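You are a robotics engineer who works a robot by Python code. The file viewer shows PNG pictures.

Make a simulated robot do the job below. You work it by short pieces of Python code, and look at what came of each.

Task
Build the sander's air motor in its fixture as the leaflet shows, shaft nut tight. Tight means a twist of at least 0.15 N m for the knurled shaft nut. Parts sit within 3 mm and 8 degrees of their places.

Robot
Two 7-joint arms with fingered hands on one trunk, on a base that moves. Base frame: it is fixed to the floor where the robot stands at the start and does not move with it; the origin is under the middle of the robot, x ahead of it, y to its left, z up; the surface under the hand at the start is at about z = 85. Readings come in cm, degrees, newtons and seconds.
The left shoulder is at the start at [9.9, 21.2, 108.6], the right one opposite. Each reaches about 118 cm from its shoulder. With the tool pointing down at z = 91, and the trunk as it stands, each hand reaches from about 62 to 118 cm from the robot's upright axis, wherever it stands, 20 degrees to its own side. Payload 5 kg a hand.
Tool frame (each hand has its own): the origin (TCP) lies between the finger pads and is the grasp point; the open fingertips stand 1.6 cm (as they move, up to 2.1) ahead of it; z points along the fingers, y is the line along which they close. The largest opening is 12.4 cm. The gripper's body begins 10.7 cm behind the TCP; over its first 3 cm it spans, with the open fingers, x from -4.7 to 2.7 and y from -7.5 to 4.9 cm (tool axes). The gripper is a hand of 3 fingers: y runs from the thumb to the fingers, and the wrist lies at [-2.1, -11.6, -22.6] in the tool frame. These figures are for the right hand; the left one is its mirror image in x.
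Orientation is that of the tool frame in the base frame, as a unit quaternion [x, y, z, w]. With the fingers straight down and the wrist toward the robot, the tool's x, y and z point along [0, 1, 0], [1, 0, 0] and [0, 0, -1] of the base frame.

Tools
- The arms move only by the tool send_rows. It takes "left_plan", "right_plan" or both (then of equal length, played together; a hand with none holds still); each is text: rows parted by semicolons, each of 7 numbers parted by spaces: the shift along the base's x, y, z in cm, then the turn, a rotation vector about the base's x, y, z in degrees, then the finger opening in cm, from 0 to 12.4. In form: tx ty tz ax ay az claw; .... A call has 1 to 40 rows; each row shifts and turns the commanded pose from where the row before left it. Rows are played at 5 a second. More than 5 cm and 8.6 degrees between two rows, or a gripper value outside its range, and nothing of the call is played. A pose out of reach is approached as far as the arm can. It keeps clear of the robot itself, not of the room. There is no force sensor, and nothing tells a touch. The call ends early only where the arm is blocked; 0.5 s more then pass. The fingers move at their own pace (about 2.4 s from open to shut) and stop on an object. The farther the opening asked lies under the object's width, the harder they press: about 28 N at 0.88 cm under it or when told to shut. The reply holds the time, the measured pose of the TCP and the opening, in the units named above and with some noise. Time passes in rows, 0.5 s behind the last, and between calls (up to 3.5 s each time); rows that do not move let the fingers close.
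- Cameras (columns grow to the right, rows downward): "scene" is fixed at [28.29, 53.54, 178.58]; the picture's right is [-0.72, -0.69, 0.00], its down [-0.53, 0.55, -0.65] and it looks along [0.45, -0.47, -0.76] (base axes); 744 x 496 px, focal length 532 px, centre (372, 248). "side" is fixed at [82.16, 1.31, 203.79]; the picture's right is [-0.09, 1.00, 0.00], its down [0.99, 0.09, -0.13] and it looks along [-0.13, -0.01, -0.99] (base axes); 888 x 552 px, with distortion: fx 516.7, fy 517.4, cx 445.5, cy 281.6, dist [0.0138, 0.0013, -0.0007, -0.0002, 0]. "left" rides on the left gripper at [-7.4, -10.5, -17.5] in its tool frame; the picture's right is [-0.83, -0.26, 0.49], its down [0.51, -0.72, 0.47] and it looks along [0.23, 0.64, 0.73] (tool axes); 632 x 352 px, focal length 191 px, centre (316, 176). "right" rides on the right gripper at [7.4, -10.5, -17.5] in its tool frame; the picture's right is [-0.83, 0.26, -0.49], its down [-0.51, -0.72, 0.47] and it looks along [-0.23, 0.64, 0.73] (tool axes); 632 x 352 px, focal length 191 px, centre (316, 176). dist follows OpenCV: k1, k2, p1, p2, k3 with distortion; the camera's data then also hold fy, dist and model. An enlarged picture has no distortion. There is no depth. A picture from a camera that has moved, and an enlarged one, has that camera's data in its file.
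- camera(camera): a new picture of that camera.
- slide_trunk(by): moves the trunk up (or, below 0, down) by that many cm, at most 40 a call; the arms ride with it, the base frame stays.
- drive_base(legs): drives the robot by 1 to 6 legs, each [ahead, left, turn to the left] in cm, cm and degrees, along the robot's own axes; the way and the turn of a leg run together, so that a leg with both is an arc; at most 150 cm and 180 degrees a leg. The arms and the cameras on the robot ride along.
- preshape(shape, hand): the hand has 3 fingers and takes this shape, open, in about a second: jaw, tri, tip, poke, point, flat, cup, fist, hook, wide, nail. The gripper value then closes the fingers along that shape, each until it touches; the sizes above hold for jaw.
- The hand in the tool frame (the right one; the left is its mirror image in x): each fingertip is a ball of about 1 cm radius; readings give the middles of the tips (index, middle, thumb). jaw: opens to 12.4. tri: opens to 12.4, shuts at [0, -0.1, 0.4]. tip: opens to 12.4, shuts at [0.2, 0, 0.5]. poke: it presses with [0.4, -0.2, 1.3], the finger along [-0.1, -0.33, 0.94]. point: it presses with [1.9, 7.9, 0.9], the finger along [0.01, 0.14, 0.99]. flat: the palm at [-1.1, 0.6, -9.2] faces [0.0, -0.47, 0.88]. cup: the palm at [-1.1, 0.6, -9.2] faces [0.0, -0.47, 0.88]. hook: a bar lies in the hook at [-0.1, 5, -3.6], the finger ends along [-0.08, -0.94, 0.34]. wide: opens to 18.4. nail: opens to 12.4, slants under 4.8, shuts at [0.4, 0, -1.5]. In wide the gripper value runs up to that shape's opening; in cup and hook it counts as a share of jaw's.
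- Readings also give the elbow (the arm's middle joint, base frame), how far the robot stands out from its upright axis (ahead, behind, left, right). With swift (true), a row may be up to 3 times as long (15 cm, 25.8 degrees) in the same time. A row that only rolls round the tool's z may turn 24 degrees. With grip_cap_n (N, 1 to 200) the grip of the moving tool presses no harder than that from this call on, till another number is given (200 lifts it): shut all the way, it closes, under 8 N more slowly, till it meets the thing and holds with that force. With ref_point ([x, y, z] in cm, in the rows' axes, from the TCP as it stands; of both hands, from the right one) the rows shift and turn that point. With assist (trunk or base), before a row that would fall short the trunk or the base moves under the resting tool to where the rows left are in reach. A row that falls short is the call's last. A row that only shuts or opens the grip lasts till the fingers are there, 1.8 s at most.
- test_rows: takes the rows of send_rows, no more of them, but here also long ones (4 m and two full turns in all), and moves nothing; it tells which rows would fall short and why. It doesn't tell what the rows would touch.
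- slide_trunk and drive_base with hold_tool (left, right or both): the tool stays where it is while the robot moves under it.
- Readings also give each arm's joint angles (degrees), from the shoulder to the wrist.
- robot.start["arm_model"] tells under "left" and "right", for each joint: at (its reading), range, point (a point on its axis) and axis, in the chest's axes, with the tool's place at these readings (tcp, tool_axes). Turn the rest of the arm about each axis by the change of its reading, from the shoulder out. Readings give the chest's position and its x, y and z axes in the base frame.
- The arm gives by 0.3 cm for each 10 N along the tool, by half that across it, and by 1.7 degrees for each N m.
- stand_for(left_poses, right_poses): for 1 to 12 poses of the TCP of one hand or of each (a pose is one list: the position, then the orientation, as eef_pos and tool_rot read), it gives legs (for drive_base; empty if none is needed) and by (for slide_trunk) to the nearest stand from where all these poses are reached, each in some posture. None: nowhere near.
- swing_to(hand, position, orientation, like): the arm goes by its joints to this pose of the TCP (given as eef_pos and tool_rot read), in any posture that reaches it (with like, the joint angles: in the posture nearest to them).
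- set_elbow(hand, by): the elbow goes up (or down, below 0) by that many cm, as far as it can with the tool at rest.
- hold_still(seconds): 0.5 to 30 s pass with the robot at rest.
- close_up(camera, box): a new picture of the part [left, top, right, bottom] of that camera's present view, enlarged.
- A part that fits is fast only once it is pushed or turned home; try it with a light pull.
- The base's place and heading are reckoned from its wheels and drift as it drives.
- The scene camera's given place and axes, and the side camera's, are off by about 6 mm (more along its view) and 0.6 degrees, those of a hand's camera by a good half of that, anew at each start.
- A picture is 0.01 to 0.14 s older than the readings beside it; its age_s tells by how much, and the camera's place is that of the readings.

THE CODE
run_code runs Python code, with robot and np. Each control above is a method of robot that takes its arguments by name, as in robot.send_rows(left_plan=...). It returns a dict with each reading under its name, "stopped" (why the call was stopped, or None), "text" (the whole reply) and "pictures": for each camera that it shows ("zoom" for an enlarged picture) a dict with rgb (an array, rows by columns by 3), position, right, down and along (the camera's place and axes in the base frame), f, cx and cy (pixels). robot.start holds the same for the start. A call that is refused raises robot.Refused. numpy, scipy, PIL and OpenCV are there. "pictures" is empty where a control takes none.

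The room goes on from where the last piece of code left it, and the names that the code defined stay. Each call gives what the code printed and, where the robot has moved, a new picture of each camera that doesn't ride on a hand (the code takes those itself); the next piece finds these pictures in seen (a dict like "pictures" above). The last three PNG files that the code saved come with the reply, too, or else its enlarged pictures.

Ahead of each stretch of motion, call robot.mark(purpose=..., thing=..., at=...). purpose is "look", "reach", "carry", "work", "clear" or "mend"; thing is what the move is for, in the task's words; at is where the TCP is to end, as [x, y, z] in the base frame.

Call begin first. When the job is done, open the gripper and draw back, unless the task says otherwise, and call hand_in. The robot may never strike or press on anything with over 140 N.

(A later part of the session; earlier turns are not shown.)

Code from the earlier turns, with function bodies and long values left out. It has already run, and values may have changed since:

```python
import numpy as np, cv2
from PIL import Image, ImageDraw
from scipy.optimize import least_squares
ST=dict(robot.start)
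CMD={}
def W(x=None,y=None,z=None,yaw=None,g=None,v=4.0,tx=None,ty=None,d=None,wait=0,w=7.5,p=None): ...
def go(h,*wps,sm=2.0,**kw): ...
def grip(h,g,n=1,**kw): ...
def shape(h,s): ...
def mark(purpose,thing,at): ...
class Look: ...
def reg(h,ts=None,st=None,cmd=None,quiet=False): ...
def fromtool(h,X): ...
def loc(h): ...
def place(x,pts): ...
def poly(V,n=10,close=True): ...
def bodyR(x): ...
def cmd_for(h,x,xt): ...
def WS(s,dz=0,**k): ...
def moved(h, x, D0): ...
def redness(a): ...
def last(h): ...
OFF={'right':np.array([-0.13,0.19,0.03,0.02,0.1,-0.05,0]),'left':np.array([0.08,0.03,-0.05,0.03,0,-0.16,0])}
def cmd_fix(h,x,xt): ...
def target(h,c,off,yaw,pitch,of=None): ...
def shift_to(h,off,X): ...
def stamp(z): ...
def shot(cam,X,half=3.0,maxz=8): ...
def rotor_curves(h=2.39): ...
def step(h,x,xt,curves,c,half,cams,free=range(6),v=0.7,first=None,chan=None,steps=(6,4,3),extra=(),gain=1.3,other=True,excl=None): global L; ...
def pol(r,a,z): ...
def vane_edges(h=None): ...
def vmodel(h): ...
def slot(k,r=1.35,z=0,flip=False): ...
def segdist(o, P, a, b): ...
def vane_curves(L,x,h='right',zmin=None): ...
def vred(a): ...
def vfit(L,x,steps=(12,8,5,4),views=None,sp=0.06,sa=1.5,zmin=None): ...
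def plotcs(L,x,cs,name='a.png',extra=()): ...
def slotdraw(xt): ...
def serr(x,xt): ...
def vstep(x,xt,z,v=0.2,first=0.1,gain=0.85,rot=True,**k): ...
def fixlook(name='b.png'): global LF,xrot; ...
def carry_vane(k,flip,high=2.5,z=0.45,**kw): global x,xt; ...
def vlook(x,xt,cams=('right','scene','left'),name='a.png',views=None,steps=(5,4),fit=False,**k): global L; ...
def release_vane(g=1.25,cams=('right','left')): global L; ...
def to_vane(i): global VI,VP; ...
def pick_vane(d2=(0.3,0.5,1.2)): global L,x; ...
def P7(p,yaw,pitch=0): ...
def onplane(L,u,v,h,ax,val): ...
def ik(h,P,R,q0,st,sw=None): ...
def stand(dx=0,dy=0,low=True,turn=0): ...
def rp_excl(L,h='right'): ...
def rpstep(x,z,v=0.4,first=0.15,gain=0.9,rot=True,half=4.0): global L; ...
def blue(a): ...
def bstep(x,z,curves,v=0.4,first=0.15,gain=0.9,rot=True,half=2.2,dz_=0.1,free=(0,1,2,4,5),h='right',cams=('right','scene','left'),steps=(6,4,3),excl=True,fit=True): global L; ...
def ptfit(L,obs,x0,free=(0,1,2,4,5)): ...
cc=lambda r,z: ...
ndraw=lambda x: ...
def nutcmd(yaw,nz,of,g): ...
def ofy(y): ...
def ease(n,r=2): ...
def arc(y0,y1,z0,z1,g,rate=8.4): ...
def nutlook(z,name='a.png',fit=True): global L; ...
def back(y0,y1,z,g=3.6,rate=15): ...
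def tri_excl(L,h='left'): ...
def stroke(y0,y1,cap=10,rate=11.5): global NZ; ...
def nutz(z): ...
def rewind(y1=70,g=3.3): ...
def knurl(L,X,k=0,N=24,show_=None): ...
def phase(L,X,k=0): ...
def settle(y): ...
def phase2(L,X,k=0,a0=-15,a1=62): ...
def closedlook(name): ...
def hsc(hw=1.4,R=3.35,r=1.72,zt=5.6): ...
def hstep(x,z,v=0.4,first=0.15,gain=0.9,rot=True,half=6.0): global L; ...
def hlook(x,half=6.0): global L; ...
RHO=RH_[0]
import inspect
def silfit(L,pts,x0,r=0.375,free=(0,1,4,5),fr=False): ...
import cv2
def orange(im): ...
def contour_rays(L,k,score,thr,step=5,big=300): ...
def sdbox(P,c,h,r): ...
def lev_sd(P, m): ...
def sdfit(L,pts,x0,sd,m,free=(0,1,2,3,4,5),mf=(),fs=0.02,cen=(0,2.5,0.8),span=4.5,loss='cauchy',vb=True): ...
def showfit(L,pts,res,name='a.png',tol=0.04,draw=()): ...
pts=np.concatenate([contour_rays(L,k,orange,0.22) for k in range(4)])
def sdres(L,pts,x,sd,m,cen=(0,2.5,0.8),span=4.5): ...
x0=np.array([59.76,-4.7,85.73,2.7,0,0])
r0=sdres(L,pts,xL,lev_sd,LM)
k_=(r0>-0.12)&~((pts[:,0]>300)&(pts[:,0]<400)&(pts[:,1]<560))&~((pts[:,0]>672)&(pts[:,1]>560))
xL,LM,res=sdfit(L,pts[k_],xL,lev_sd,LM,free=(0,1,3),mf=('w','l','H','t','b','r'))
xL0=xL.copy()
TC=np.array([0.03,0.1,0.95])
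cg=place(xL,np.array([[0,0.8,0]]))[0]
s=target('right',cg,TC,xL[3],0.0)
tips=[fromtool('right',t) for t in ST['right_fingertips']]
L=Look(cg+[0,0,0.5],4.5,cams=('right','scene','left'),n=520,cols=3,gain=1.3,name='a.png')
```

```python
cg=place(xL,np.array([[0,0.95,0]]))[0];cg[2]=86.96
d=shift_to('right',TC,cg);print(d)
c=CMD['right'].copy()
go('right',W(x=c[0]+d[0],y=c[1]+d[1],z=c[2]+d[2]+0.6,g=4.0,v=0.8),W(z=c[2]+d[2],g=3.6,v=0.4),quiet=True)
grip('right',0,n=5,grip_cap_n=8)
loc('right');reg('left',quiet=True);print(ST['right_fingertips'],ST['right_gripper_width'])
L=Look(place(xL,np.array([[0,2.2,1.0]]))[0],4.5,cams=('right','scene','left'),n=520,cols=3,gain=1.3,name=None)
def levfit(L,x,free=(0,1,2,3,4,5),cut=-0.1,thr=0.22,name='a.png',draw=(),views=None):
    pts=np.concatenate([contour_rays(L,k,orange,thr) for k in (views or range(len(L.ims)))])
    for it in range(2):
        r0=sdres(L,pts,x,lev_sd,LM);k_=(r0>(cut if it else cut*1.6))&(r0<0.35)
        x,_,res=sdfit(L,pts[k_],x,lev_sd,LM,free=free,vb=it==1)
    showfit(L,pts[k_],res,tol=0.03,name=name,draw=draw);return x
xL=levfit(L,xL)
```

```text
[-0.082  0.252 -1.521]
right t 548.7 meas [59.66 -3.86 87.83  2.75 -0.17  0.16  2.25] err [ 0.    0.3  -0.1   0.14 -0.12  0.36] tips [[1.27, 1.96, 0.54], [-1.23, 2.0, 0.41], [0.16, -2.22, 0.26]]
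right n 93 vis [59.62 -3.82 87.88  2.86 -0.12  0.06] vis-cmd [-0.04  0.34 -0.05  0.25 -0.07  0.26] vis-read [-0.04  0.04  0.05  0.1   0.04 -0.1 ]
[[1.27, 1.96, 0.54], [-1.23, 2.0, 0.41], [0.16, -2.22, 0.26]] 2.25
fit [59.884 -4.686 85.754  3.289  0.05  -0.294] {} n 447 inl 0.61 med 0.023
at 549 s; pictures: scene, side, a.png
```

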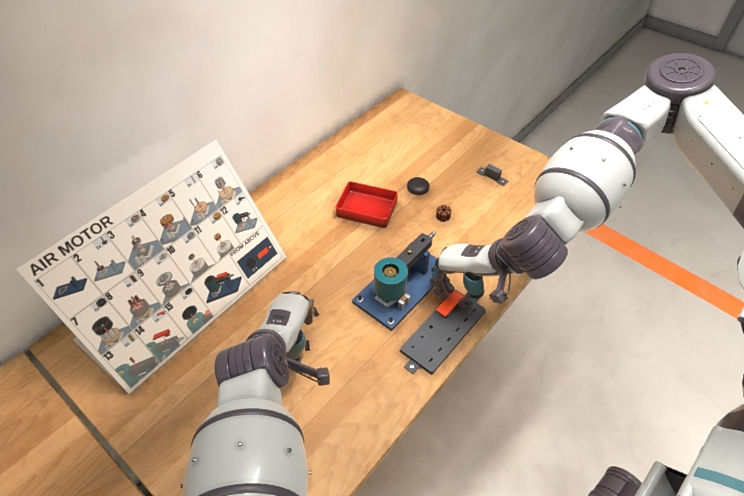

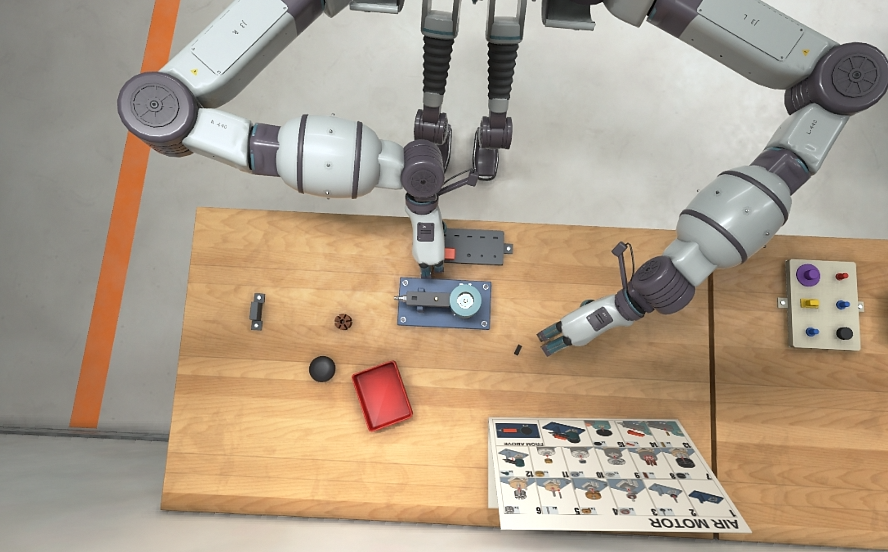

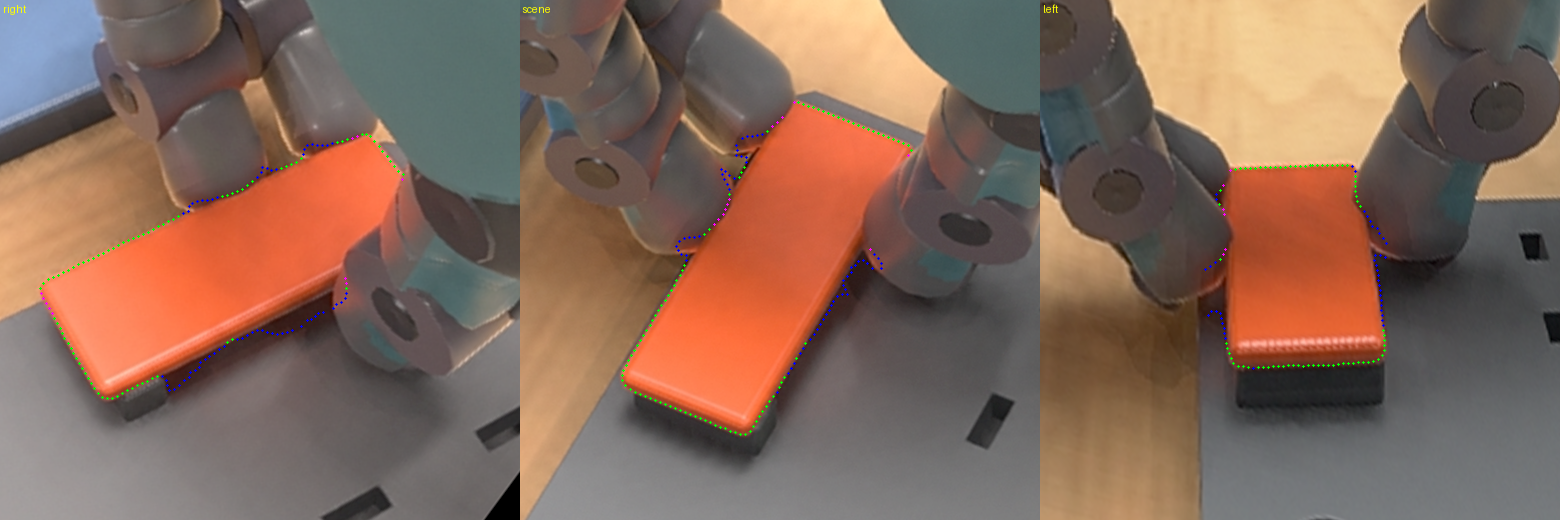

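```python
def orange(im):
    a=np.array(im).astype(float);return (a[...,0]-1.25*a[...,1])/100
D0=last('right');c=CMD['right'].copy()
mark('carry','lever',[71.3,-5.6,96.3])
go('right',W(z=c[2]+1.2,v=0.4),W(z=c[2]+4.5,v=1.2),quiet=True)
loc('right');reg('left',quiet=True);print(ST['right_fingertips'],ST['right_gripper_width'])
x=moved('right',xL,D0);print(x.round(3))
L=Look(place(x,np.array([[0,2.0,0.3]]))[0],4.5,cams=('right','scene','left'),n=520,cols=3,gain=1.3,name=None)
x=levfit(L,x,thr=0.55,name='b.png')
L2=Look(xL0[:3],1.6,cams=('right','scene','left'),n=520,cols=3,gain=1.6,name='a.png',ps=L.ps)
```

```text
right n 151 vis [59.67 -3.74 92.39  2.86 -0.13  0.01] vis-cmd [ 0.01  0.41 -0.04  0.25 -0.08  0.21] vis-read [-0.07  0.1   0.05 -0.06  0.11 -0.06]
[[1.27, 1.96, 0.54], [-1.23, 2.0, 0.41], [0.16, -2.22, 0.26]] 2.25
[59.932 -4.61  90.269  3.291  0.038 -0.338]
fit [59.867 -4.629 90.283  3.045 -0.455  1.215] {} n 398 inl 0.93 med 0.012
at 551 s; pictures: scene, side, b.png, a.png
```

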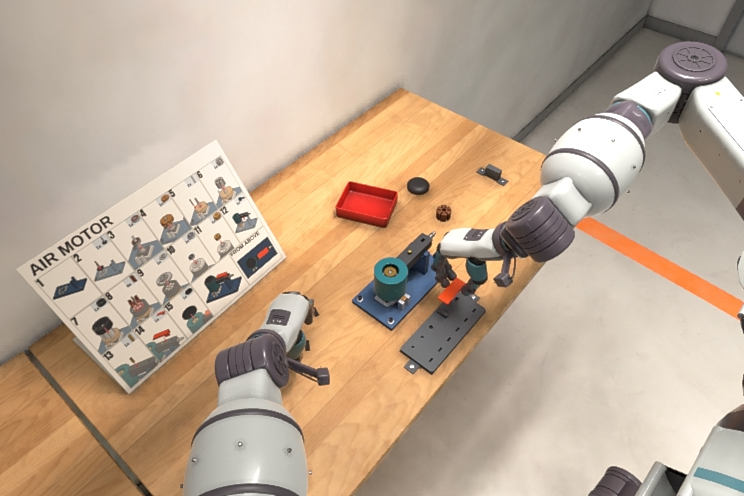

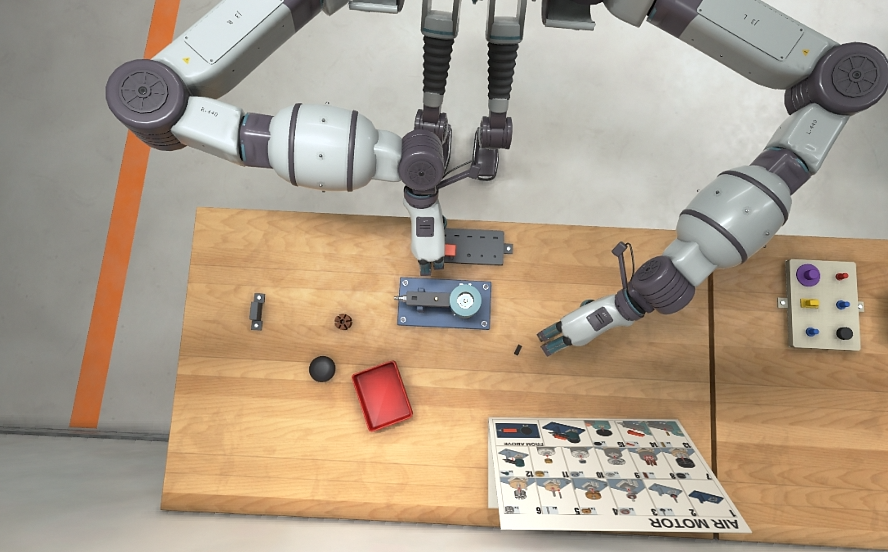

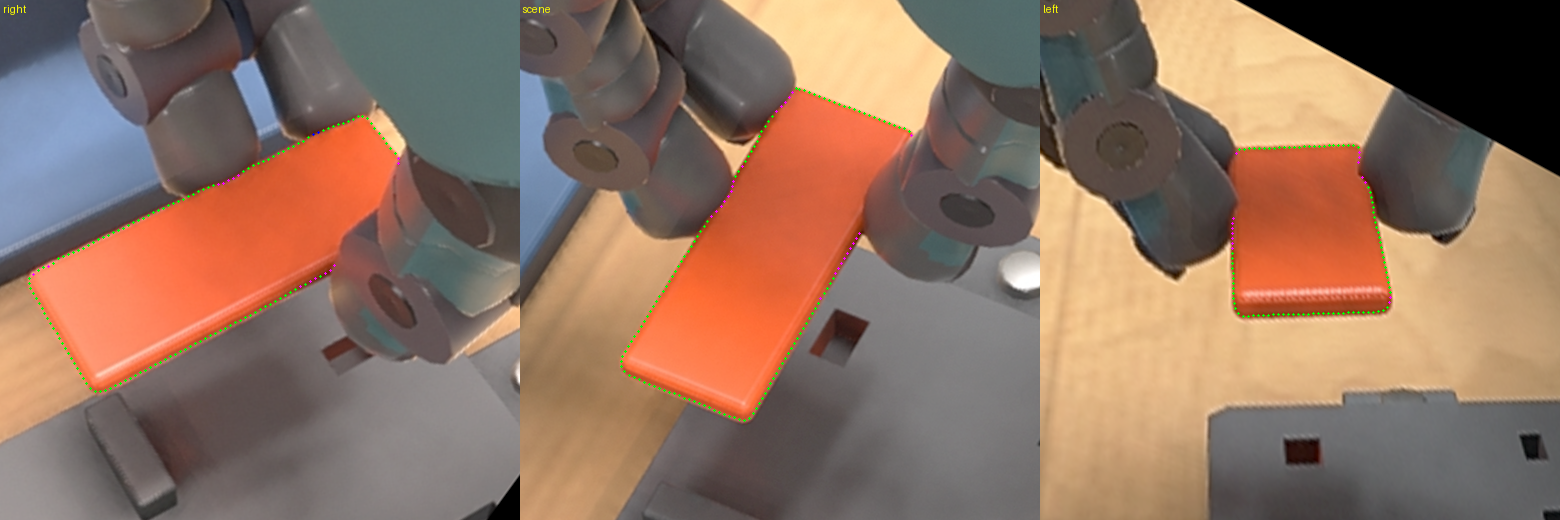

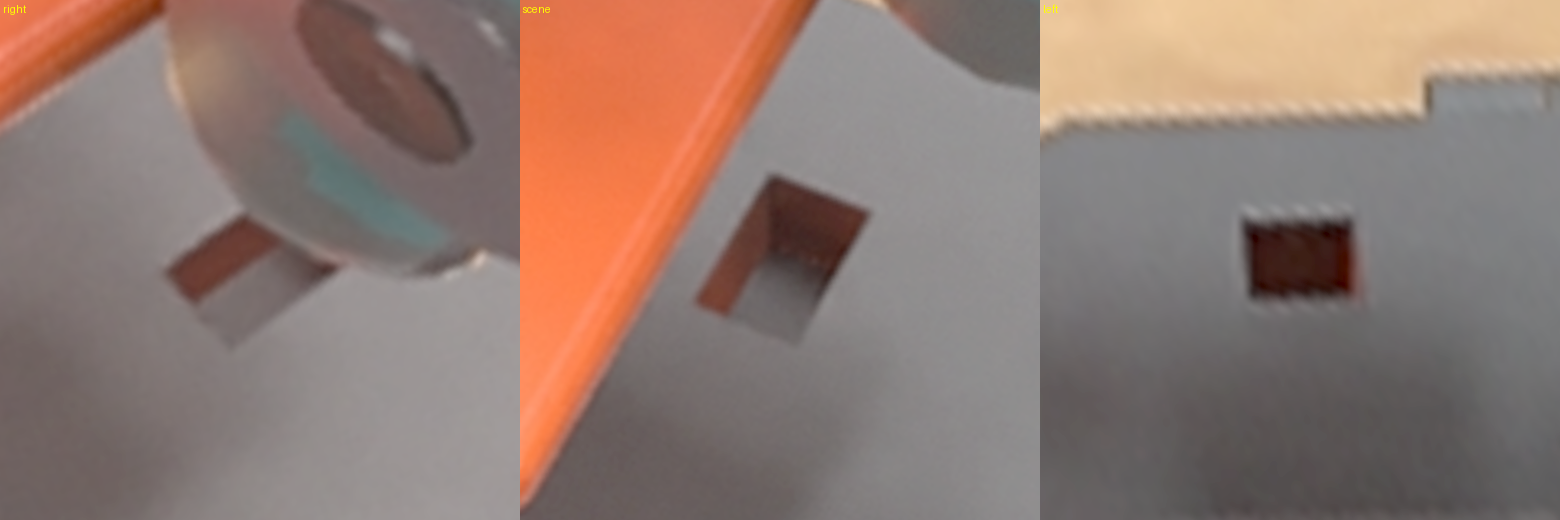

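```python
Q=[L2.tri((162,273),(694,301),(1250,301)),L2.tri((231,350),(798,345),(1366,298)),L2.tri((771,173),(1242,216)),L2.tri((872,211),(1355,214))]
for q in Q: print(q)
Qp=np.array([q[0] for q in Q]);cen=Qp.mean(0);print(cen,(cen-xL0[:3])@bodyR(xL0))
Qs=np.array([L2.onz(u,v,85.73) for u,v in [(694,301),(798,345),(771,173),(872,211)]]);print(Qs,((Qs-xL0[:3])@bodyR(xL0)).round(3))
L3=Look(RHO,1.6,cams=('side','scene','left'),n=520,cols=3,gain=1.8,name=None,ps=None)
RC=np.array([[71.62,-5.98,94.147],[71.67,-7.11,94.147],[70.96,-7.16,94.147],[70.91,-6.03,94.147]])
L3.plot('a.png')
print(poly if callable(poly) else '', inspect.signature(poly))
```

```text
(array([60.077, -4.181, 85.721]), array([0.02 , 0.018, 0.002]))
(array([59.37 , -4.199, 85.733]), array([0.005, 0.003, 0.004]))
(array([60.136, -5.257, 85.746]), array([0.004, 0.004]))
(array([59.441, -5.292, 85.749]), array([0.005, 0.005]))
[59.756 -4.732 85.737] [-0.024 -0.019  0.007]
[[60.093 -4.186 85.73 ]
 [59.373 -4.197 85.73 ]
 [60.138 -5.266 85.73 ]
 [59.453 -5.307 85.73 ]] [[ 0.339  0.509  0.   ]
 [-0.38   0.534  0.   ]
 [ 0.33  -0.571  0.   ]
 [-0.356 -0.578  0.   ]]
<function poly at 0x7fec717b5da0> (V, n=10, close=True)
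at 551 s; pictures: a.png
```

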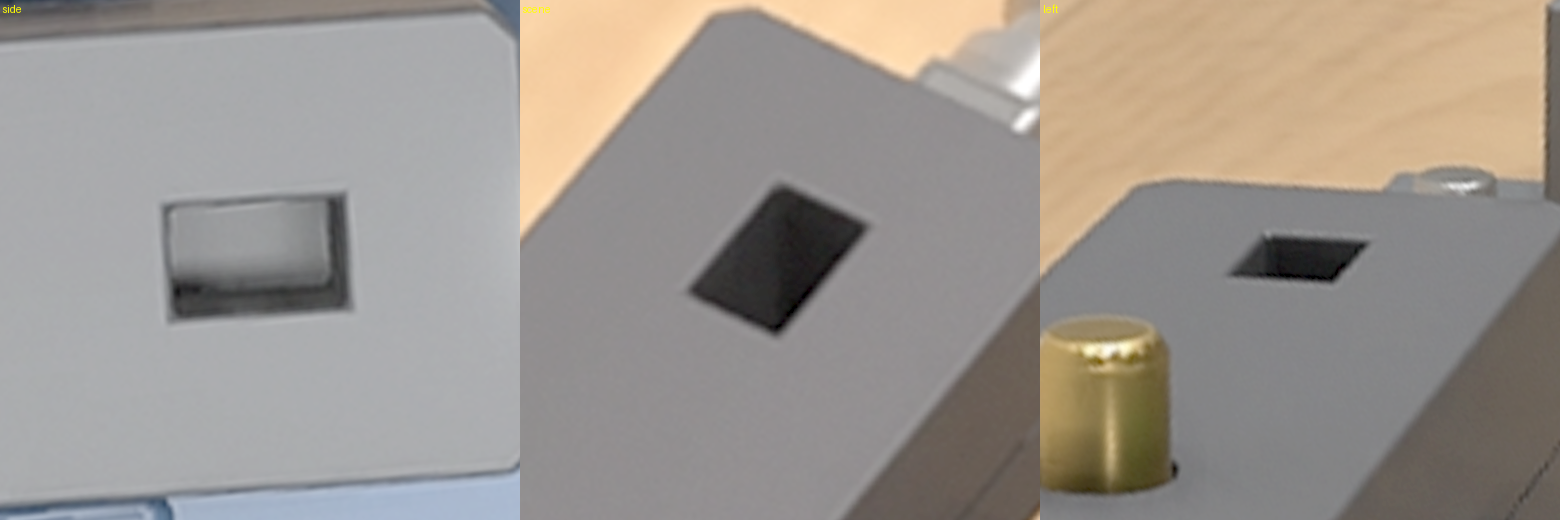

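```python
Q=[L3.tri((162,202),(686,291),(1226,277)),L3.tri((167,323),(776,339),(1336,283)),L3.tri((347,190),(782,181),(1266,234)),L3.tri((354,311),(872,226),(1373,240))]
Qp=np.array([q[0] for q in Q]);print(Qp.round(3),[q[1] for q in Q]);RH2=Qp.mean(0);print(RH2)
xt=np.r_[(RH2[:2]+RHO[:2])/2+[0.015,0.015],94.15,3.1,0,0]
OFF['right'][:6]=[0.03,0.43,0.0,0.3,0.0,0.23]
t=xt.copy();t[2]=95.4
D0=last('right');xb=x.copy();s=cmd_fix('right',x,t);print(s)
mark('carry','lever',s[:3]-[0,0,1.25])
c=CMD['right'].copy()
go('right',W(x=c[0]+1.5,y=c[1]-0.4,z=s[2]+0.8,v=2.5),W(x=s[0]-3,y=s[1],z=s[2]+1.7,v=2.5),WS(s,0.9,v=1.6),WS(s,v=0.5),quiet=True)
loc('right');reg('left',quiet=True);print(ST['right_fingertips'],ST['right_gripper_width'])
x=moved('right',xb,D0);print(x.round(3))
L=Look(place(x,np.array([[0,2.0,0.3]]))[0],4.5,cams=('right','scene','left'),n=520,cols=3,gain=1.3,name=None)
RC=Qp[[0,1,3,2]]
x=levfit(L,x,thr=0.55,name='b.png');print('err',(x-xt).round(3))
L2=Look(xt[:3]+[0,0,0.7],1.8,cams=('right','scene','left'),n=520,cols=3,gain=1.6,name='a.png',ps=L.ps,draw=[poly(RC)])
```

```text
[[71.603 -5.995 94.16 ]
 [70.892 -6.    94.181]
 [71.678 -7.121 94.128]
 [70.972 -7.141 94.147]] [array([0.047, 0.023, 0.027]), array([0.005, 0.011, 0.015]), array([0.03 , 0.021, 0.015]), array([0.018, 0.015, 0.006])]
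[71.286 -6.564 94.154]
[71.026 -6.111 97.511  2.612  0.321 -1.431  0.   ]
right n 160 vis [71.06 -5.74 97.61  2.93  0.38 -1.11] vis-cmd [0.04 0.38 0.1  0.32 0.05 0.32] vis-read [0.02 0.23 0.01 0.09 0.02 0.01]
[[1.27, 1.96, 0.54], [-1.27, 1.87, 0.43], [0.16, -2.22, 0.26]] 2.24
[71.304 -6.605 95.495  3.118  0.054  0.086]
fit [71.261 -6.57  95.477  1.72   0.593  0.443] {} n 359 inl 0.95 med 0.009
err [-0.038 -0.018  1.327 -1.38   0.593  0.443]
at 554 s; pictures: scene, side, b.png, a.png
```

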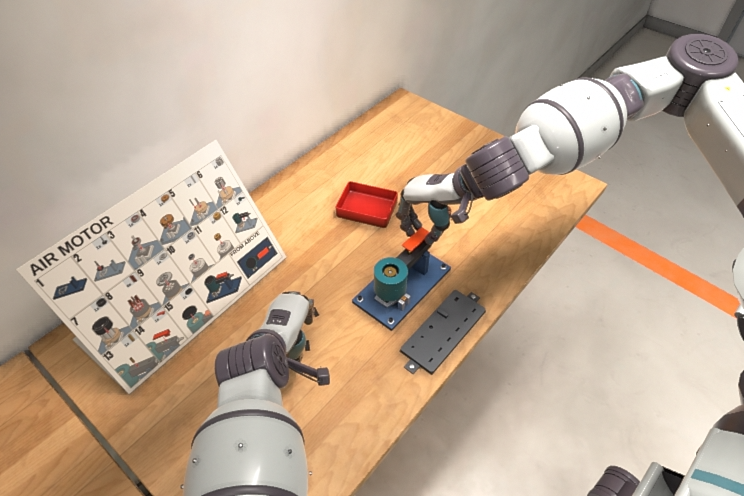

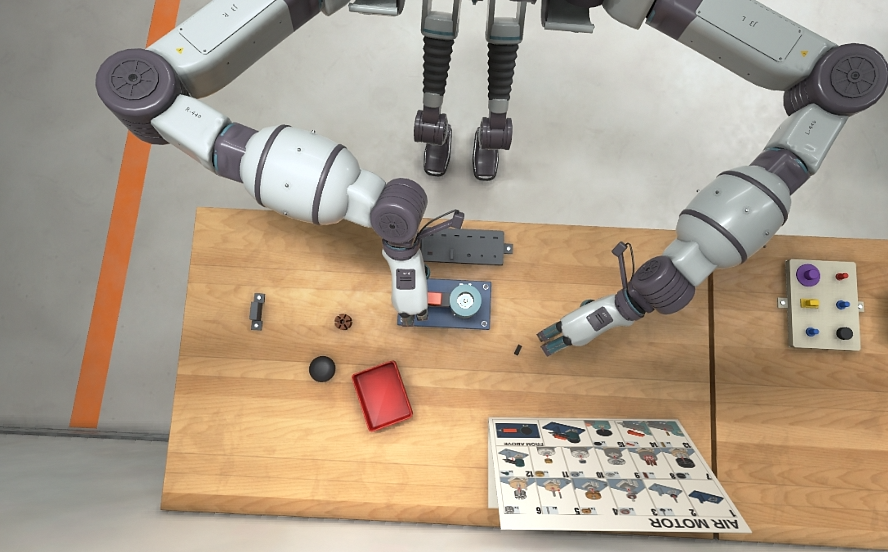

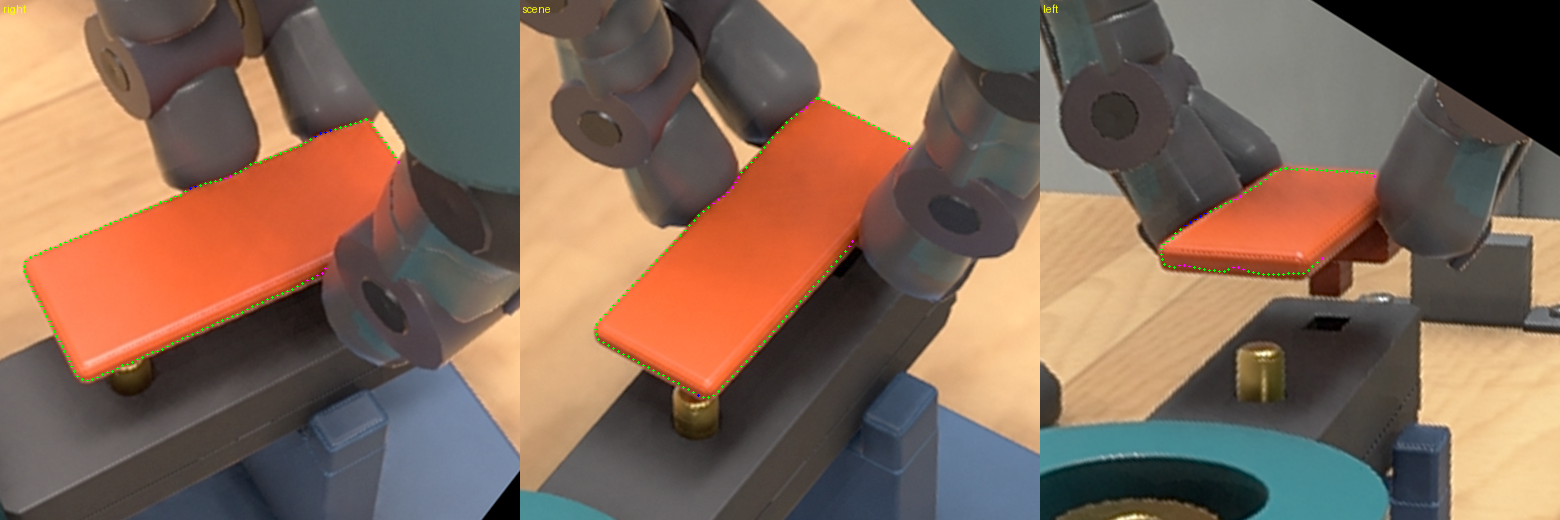

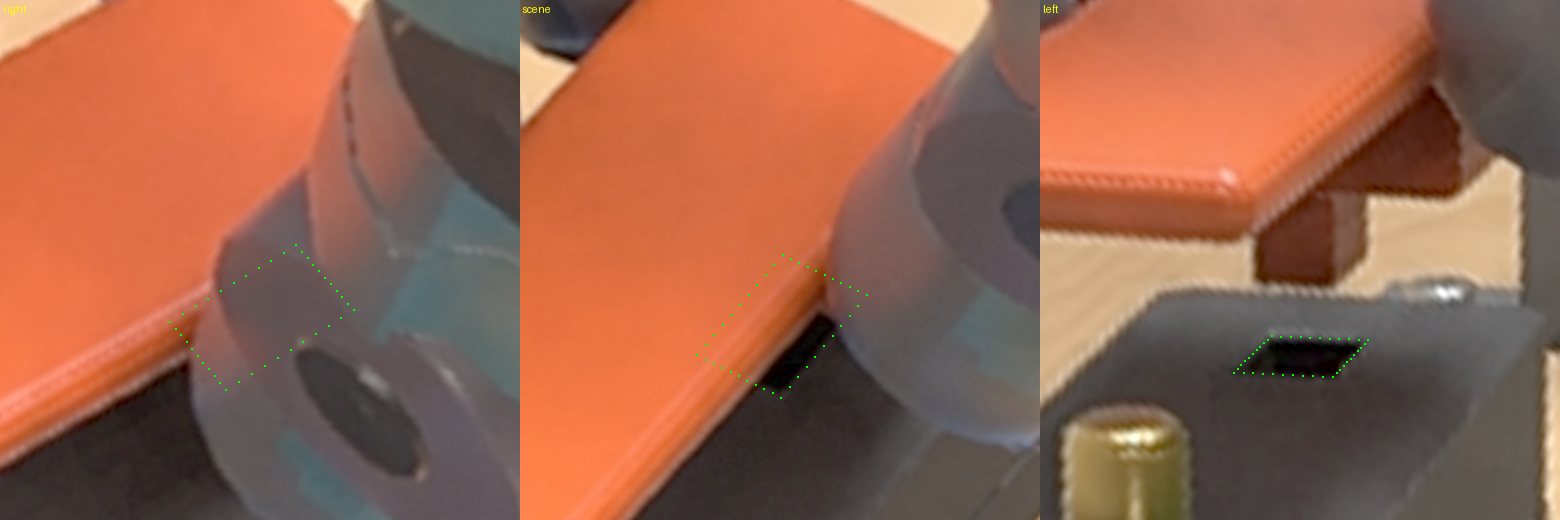

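```python
xt[0]+=0.025
def lstep(x,z,v=0.3,first=0.12,rot=True,gain=1.0):
    global L,L2
    xb=x.copy();D0=last('right');t=xt.copy();t[2]=z;t[:2]=x[:2]+gain*(t[:2]-x[:2])
    if not rot: t[3:]=x[3:]
    s=cmd_for('right',x,t)
    if not rot: s[3:6]=CMD['right'][3:6]
    dz=CMD['right'][2]-s[2]
    go('right',WS(s,dz-min(first,abs(dz)/2),v=0.25,w=2),WS(s,v=v),quiet=True)
    loc('right');reg('left',quiet=True);print(ST['right_fingertips'],ST['right_gripper_width']);x=moved('right',xb,D0);print('pred',x.round(3))
    L=Look(place(x,np.array([[0,2.0,0.3]]))[0],4.5,cams=('right','scene','left'),n=520,cols=3,gain=1.3,name=None)
    x=levfit(L,x,thr=0.55,name='b.png');print('err',(x-xt).round(3))
    L2=Look(xt[:3]+[0,0,0.4],1.5,cams=('left',),n=520,cols=1,gain=1.8,name='a.png',ps=L.ps,draw=[poly(RC)]);return x
x=lstep(x,94.95)
```

```text
right n 160 vis [71.01 -5.67 96.97  4.22 -0.29 -1.78] vis-cmd [-0.05  0.41 -0.    0.22 -0.06  0.09] vis-read [ 0.09  0.24  0.07  0.01  0.21 -0.06]
[[1.27, 1.96, 0.54], [-1.27, 1.87, 0.43], [0.09, -2.2, 0.34]] 2.04
pred [71.248 -6.524 94.855  3.002 -0.107 -0.223]
fit [71.278 -6.537 94.805  3.513  0.107 -1.732] {} n 356 inl 0.92 med 0.011
err [-0.046  0.015  0.655  0.413  0.107 -1.732]
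at 555 s; pictures: scene, side, b.png, a.png
```

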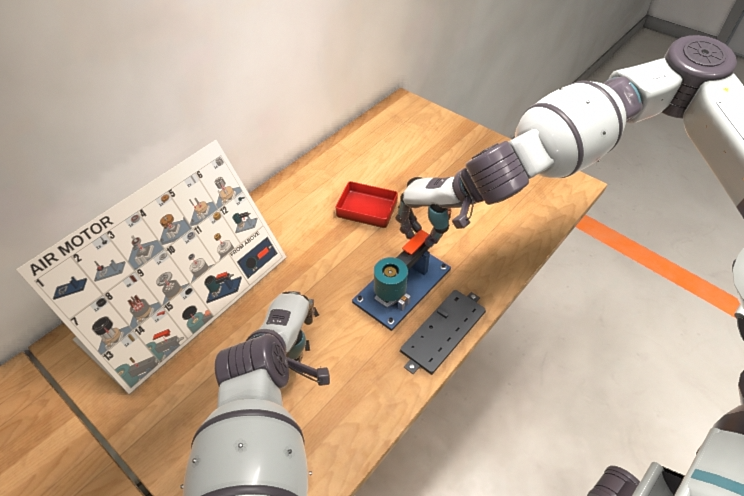

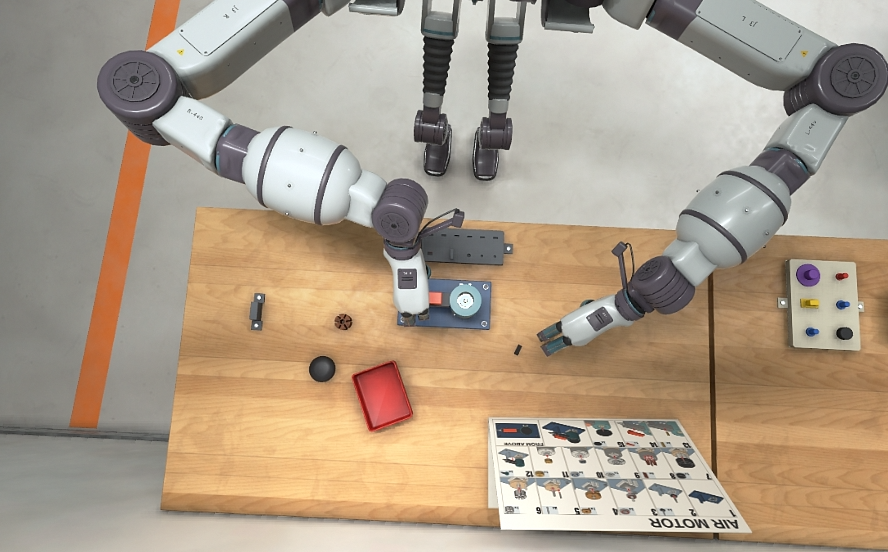

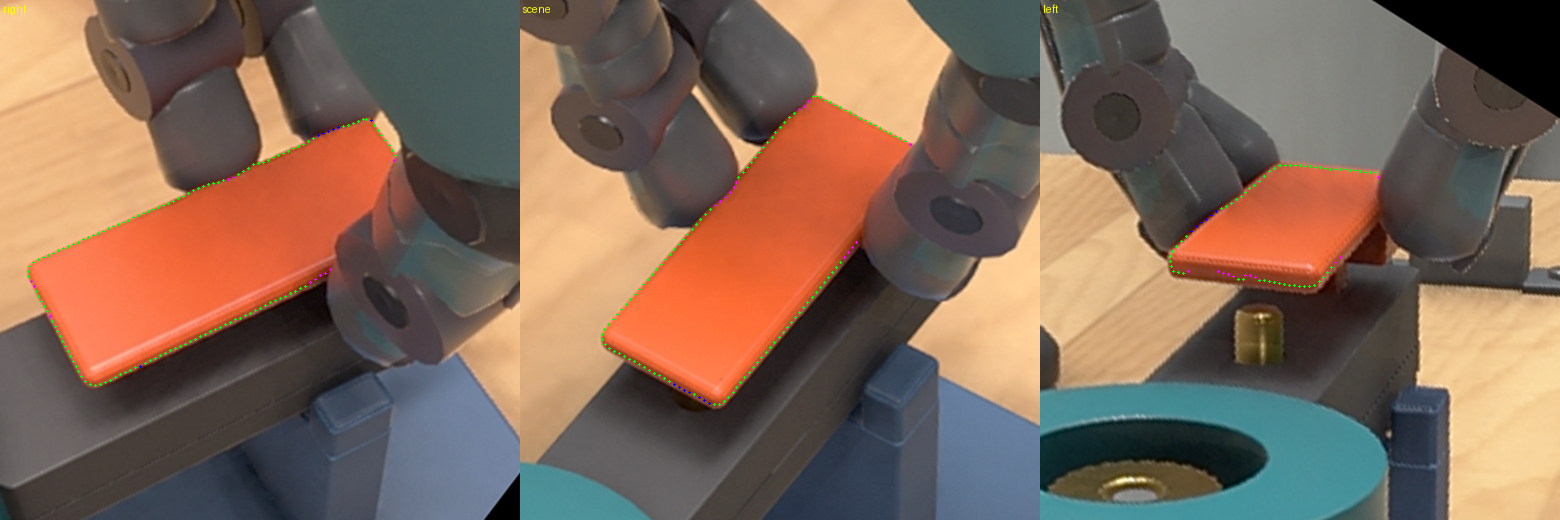

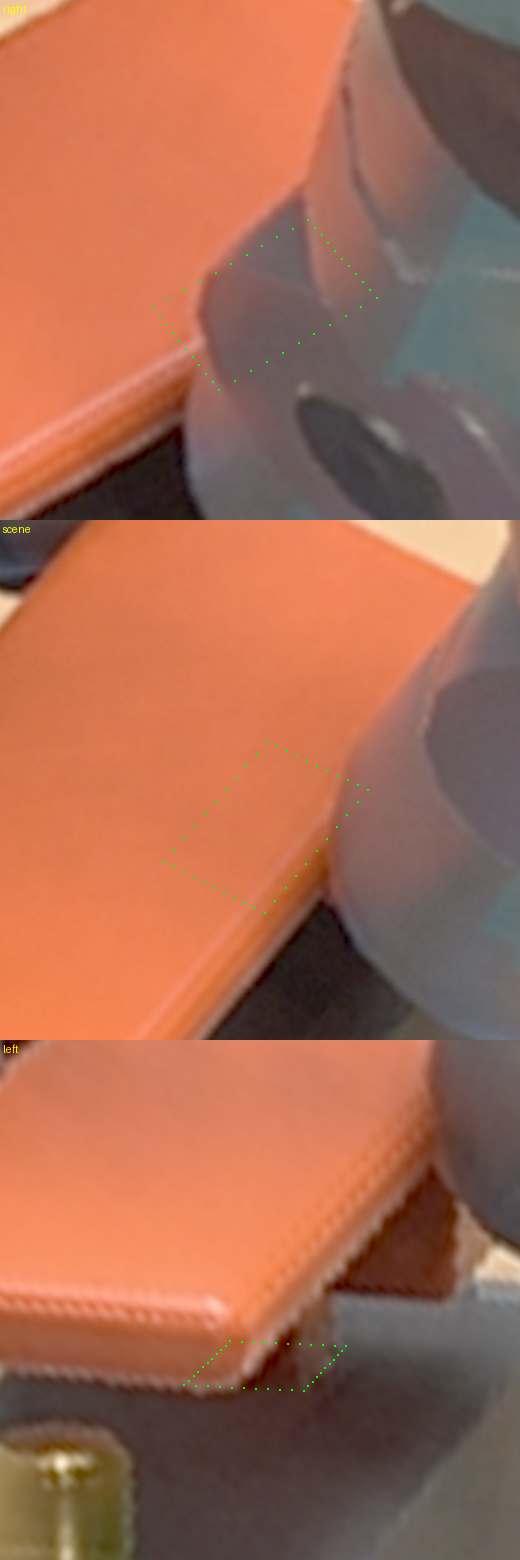

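```python
xt[0]=71.30
x=lstep(x,94.08,v=0.2,first=0.1)
```

```text
right n 159 vis [71.15 -5.71 96.37  3.95 -0.4   0.07] vis-cmd [ 0.    0.37  0.12  0.36 -0.05  0.21] vis-read [ 0.05  0.18  0.06  0.06  0.1  -0.08]
[[1.27, 1.96, 0.54], [-1.27, 1.87, 0.43], [0.09, -2.2, 0.34]] 2.0
pred [71.347 -6.587 94.199  3.234  0.001  0.118]
fit [71.341 -6.55  94.201  3.808  1.24   0.51 ] {} n 349 inl 0.9 med 0.011
err [0.041 0.003 0.051 0.708 1.24  0.51 ]
at 556 s; pictures: scene, side, b.png, a.png
```

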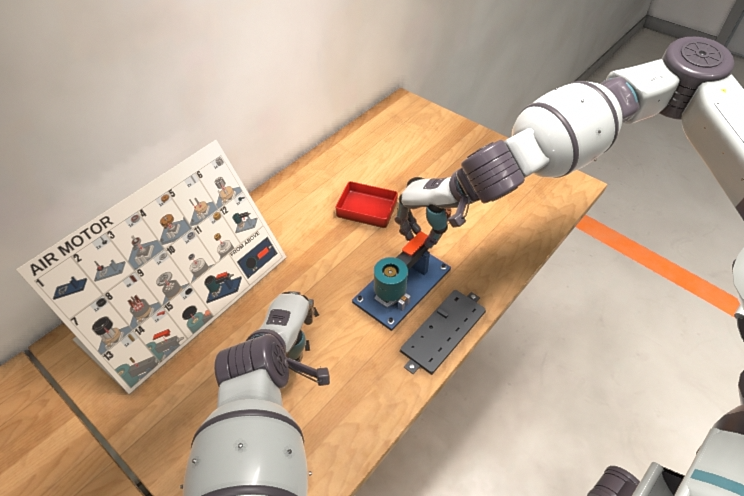

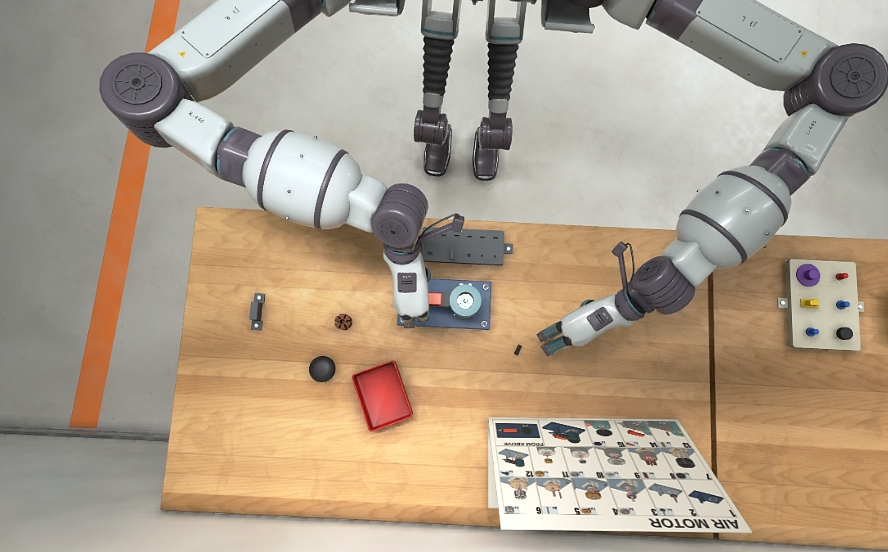

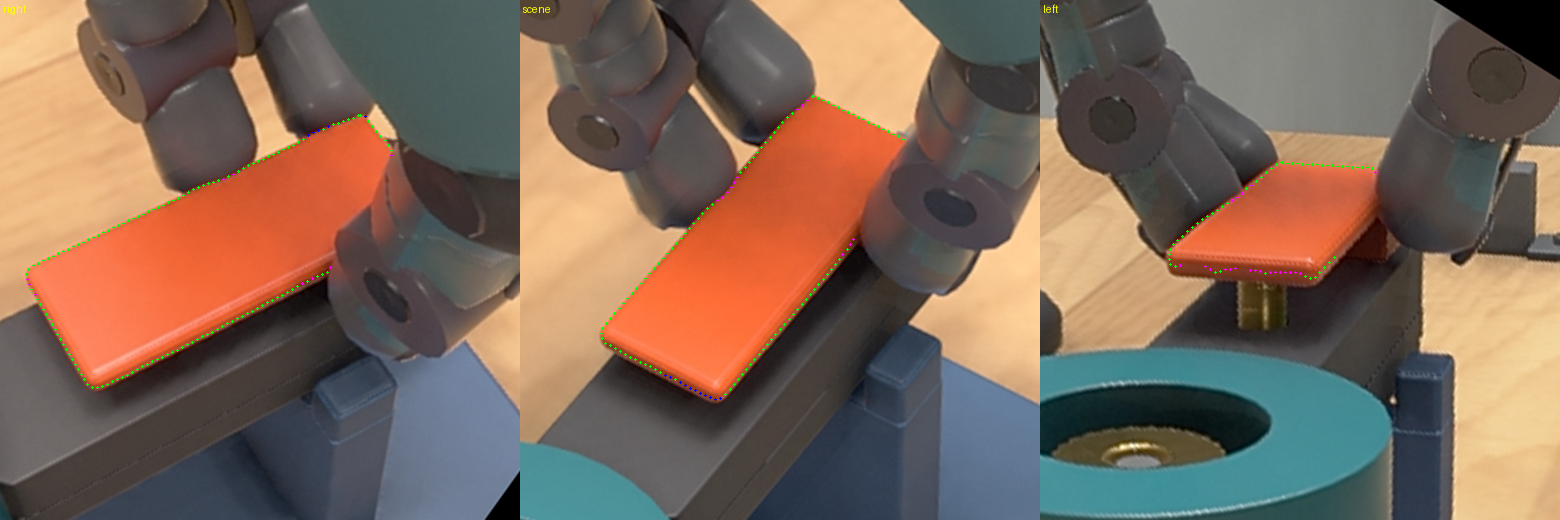

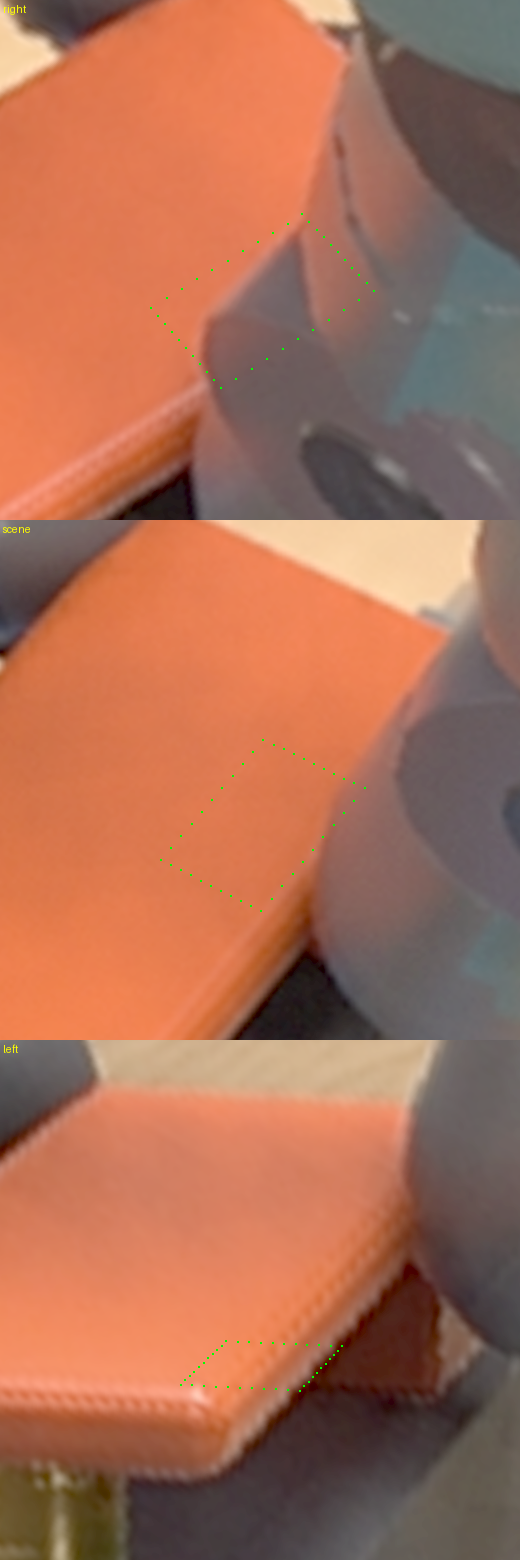

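```python
c=CMD['right'].copy()
mark('work','lever',c[:3]-[0,0,0.25])
go('right',W(x=c[0]-0.03,z=c[2]-0.25,v=0.12,wait=1),quiet=True)
mark('clear','lever',c[:3]+[0,0,3.5])
go('right',W(z=c[2]-0.12,g=3.6,v=0.1,wait=2),W(z=c[2]+1.0,g=4.6,v=0.7),W(z=c[2]+3.5,g=6.5,v=1.5),quiet=True)
loc('right');reg('left',quiet=True)
L=Look(place(x,np.array([[0,2.0,0.3]]))[0],4.5,cams=('right','scene','left'),n=520,cols=3,gain=1.3,name=None)
x=levfit(L,x,thr=0.5,name='b.png');print('err',(x-xt).round(3));xLev=x.copy()
L=Look([88.4,-26,85.5],4.5,cams=('right','scene','left','side'),n=520,cols=2,gain=2.0,name='a.png')
```

```text
right n 166 vis [71.29 -5.77 99.82  3.98 -0.4   0.03] vis-cmd [ 0.17  0.32  0.07  0.39 -0.06  0.18] vis-read [ 0.06 -0.01 -0.06  0.01  0.09 -0.11]
fit [71.334 -6.528 94.192  3.889  0.667 -0.359] {} n 433 inl 0.94 med 0.009
err [ 0.034  0.024  0.042  0.789  0.667 -0.359]
at 561 s; pictures: scene, side, b.png, a.png
```

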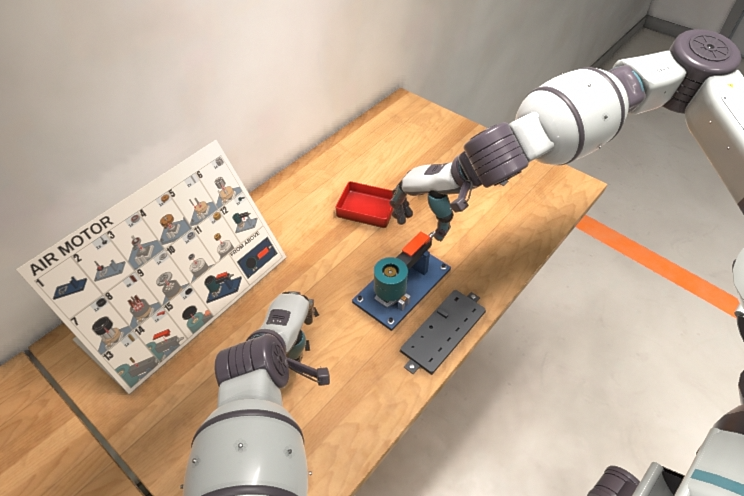

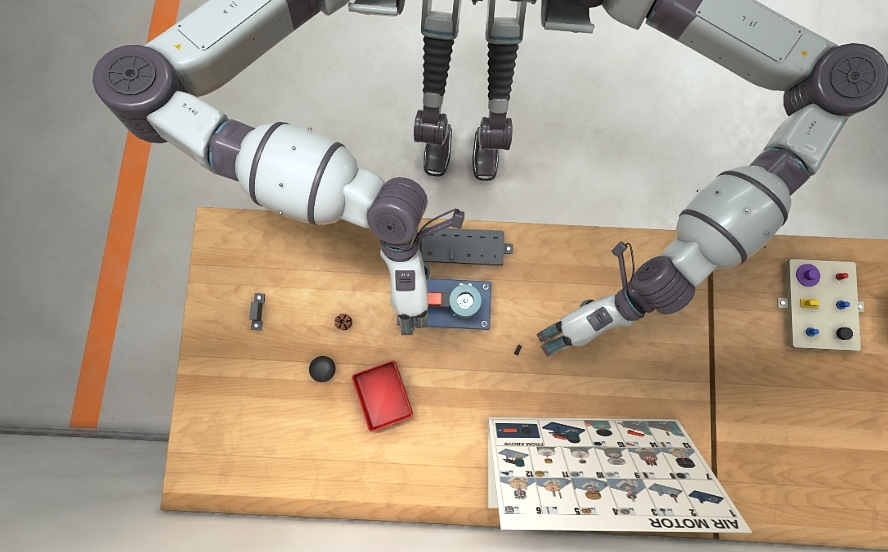

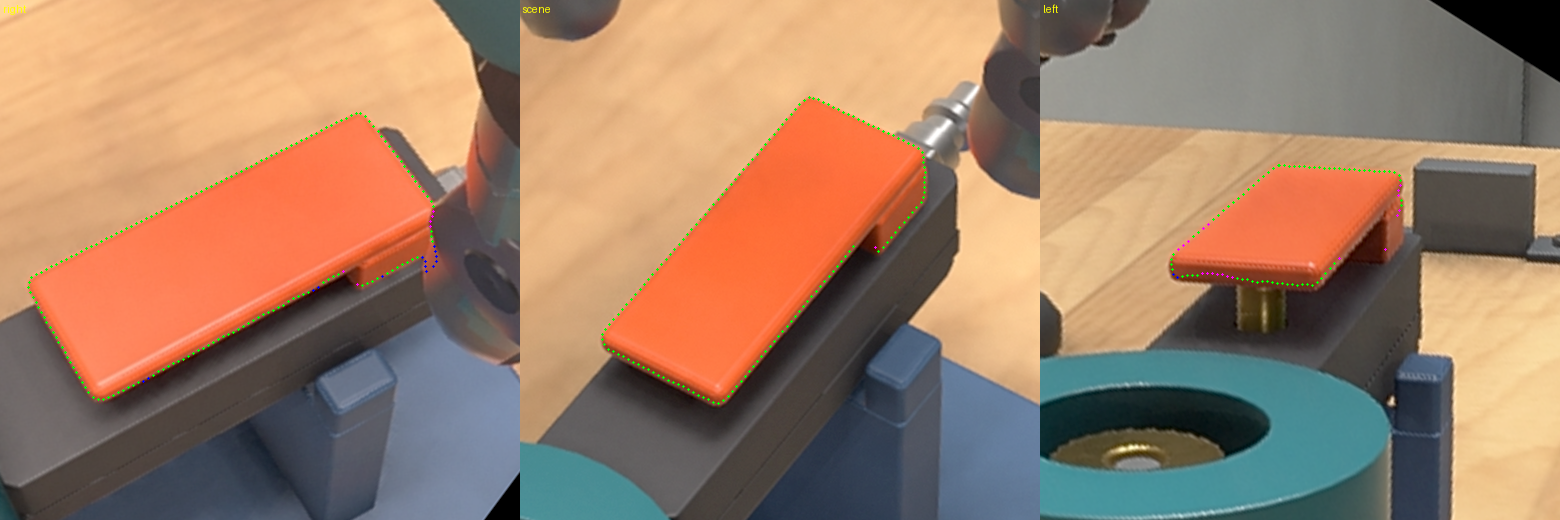

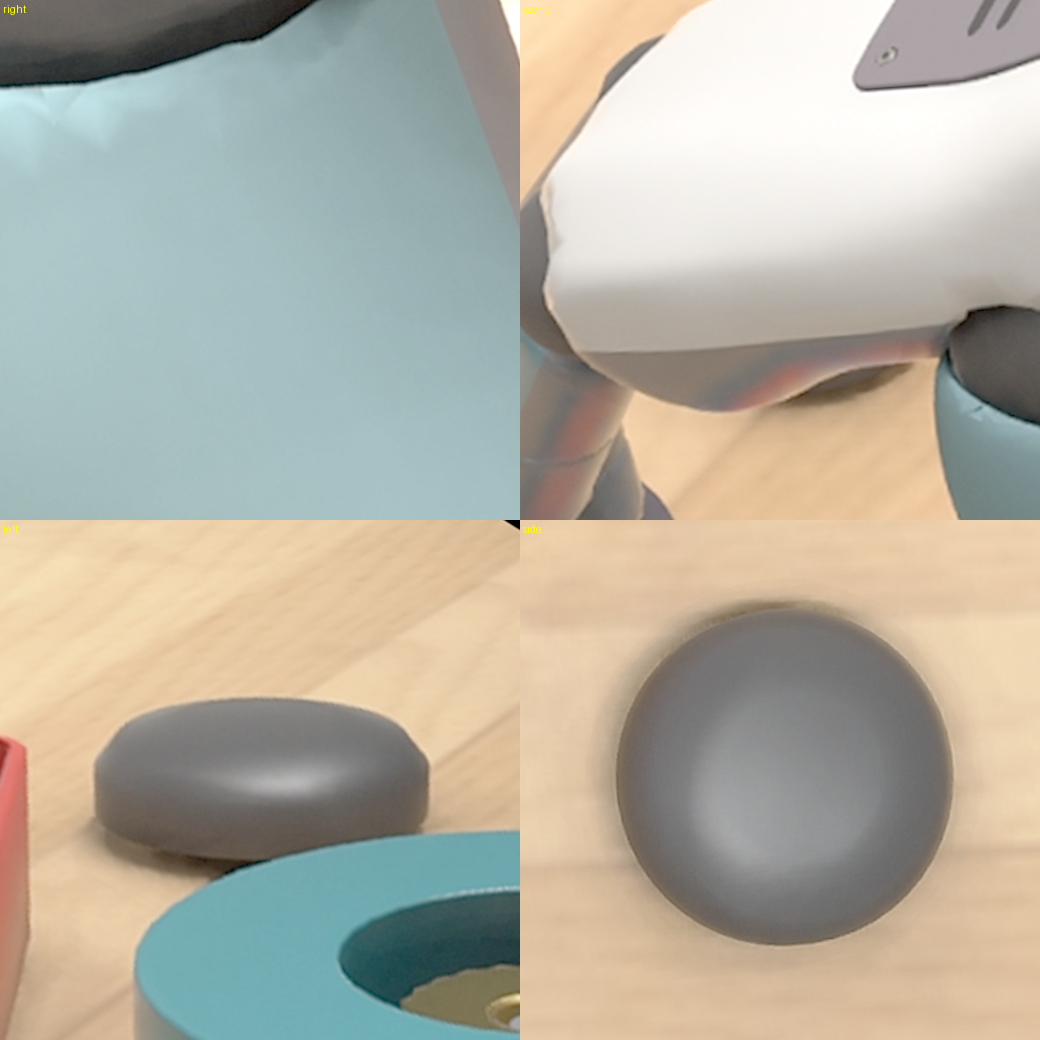

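```python
def cap_sd(P,m):
    r=np.hypot(P[...,0],P[...,1]);z=P[...,2]
    a=np.maximum(r-m['R'],-z)
    n=np.array([m['H']-m['h'],m['c']]);n=n/np.linalg.norm(n)
    a=np.maximum(a,(r-m['R'])*n[0]+(z-m['h'])*n[1]);return np.maximum(a,z-m['H'])
CM=dict(R=2.9,h=0.9,H=1.4,c=0.45)
L=Look([88.4,-26,85.5],3.6,cams=('left','side'),n=760,cols=2,gain=2.0,name='a.png')
def dark(im):
    a=np.array(im).astype(float);return 1-(a[...,0]-a[...,2])/40-np.abs(a[...,1]-a[...,0])/40
pts=np.concatenate([contour_rays(L,k,dark,0.3,big=5000) for k in range(2)])
xC=np.array([88.4,-26,85.1,0,0,0.])
r0=sdres(L,pts,xC,cap_sd,CM,cen=(0,0,.5));k_=abs(r0)<0.5
xC,CM,res=sdfit(L,pts[k_],xC,cap_sd,CM,free=(0,1,2),mf=('R','h','H','c'),cen=(0,0,.5))
showfit(L,pts[k_],res,tol=0.03)
```

```text
fit [ 88.441 -26.105  85.372   0.      0.      0.   ] {'R': np.float64(2.792), 'h': np.float64(0.372), 'H': np.float64(0.835), 'c': np.float64(0.305)} n 686 inl 0.68 med 0.02
at 561 s; pictures: a.png
```

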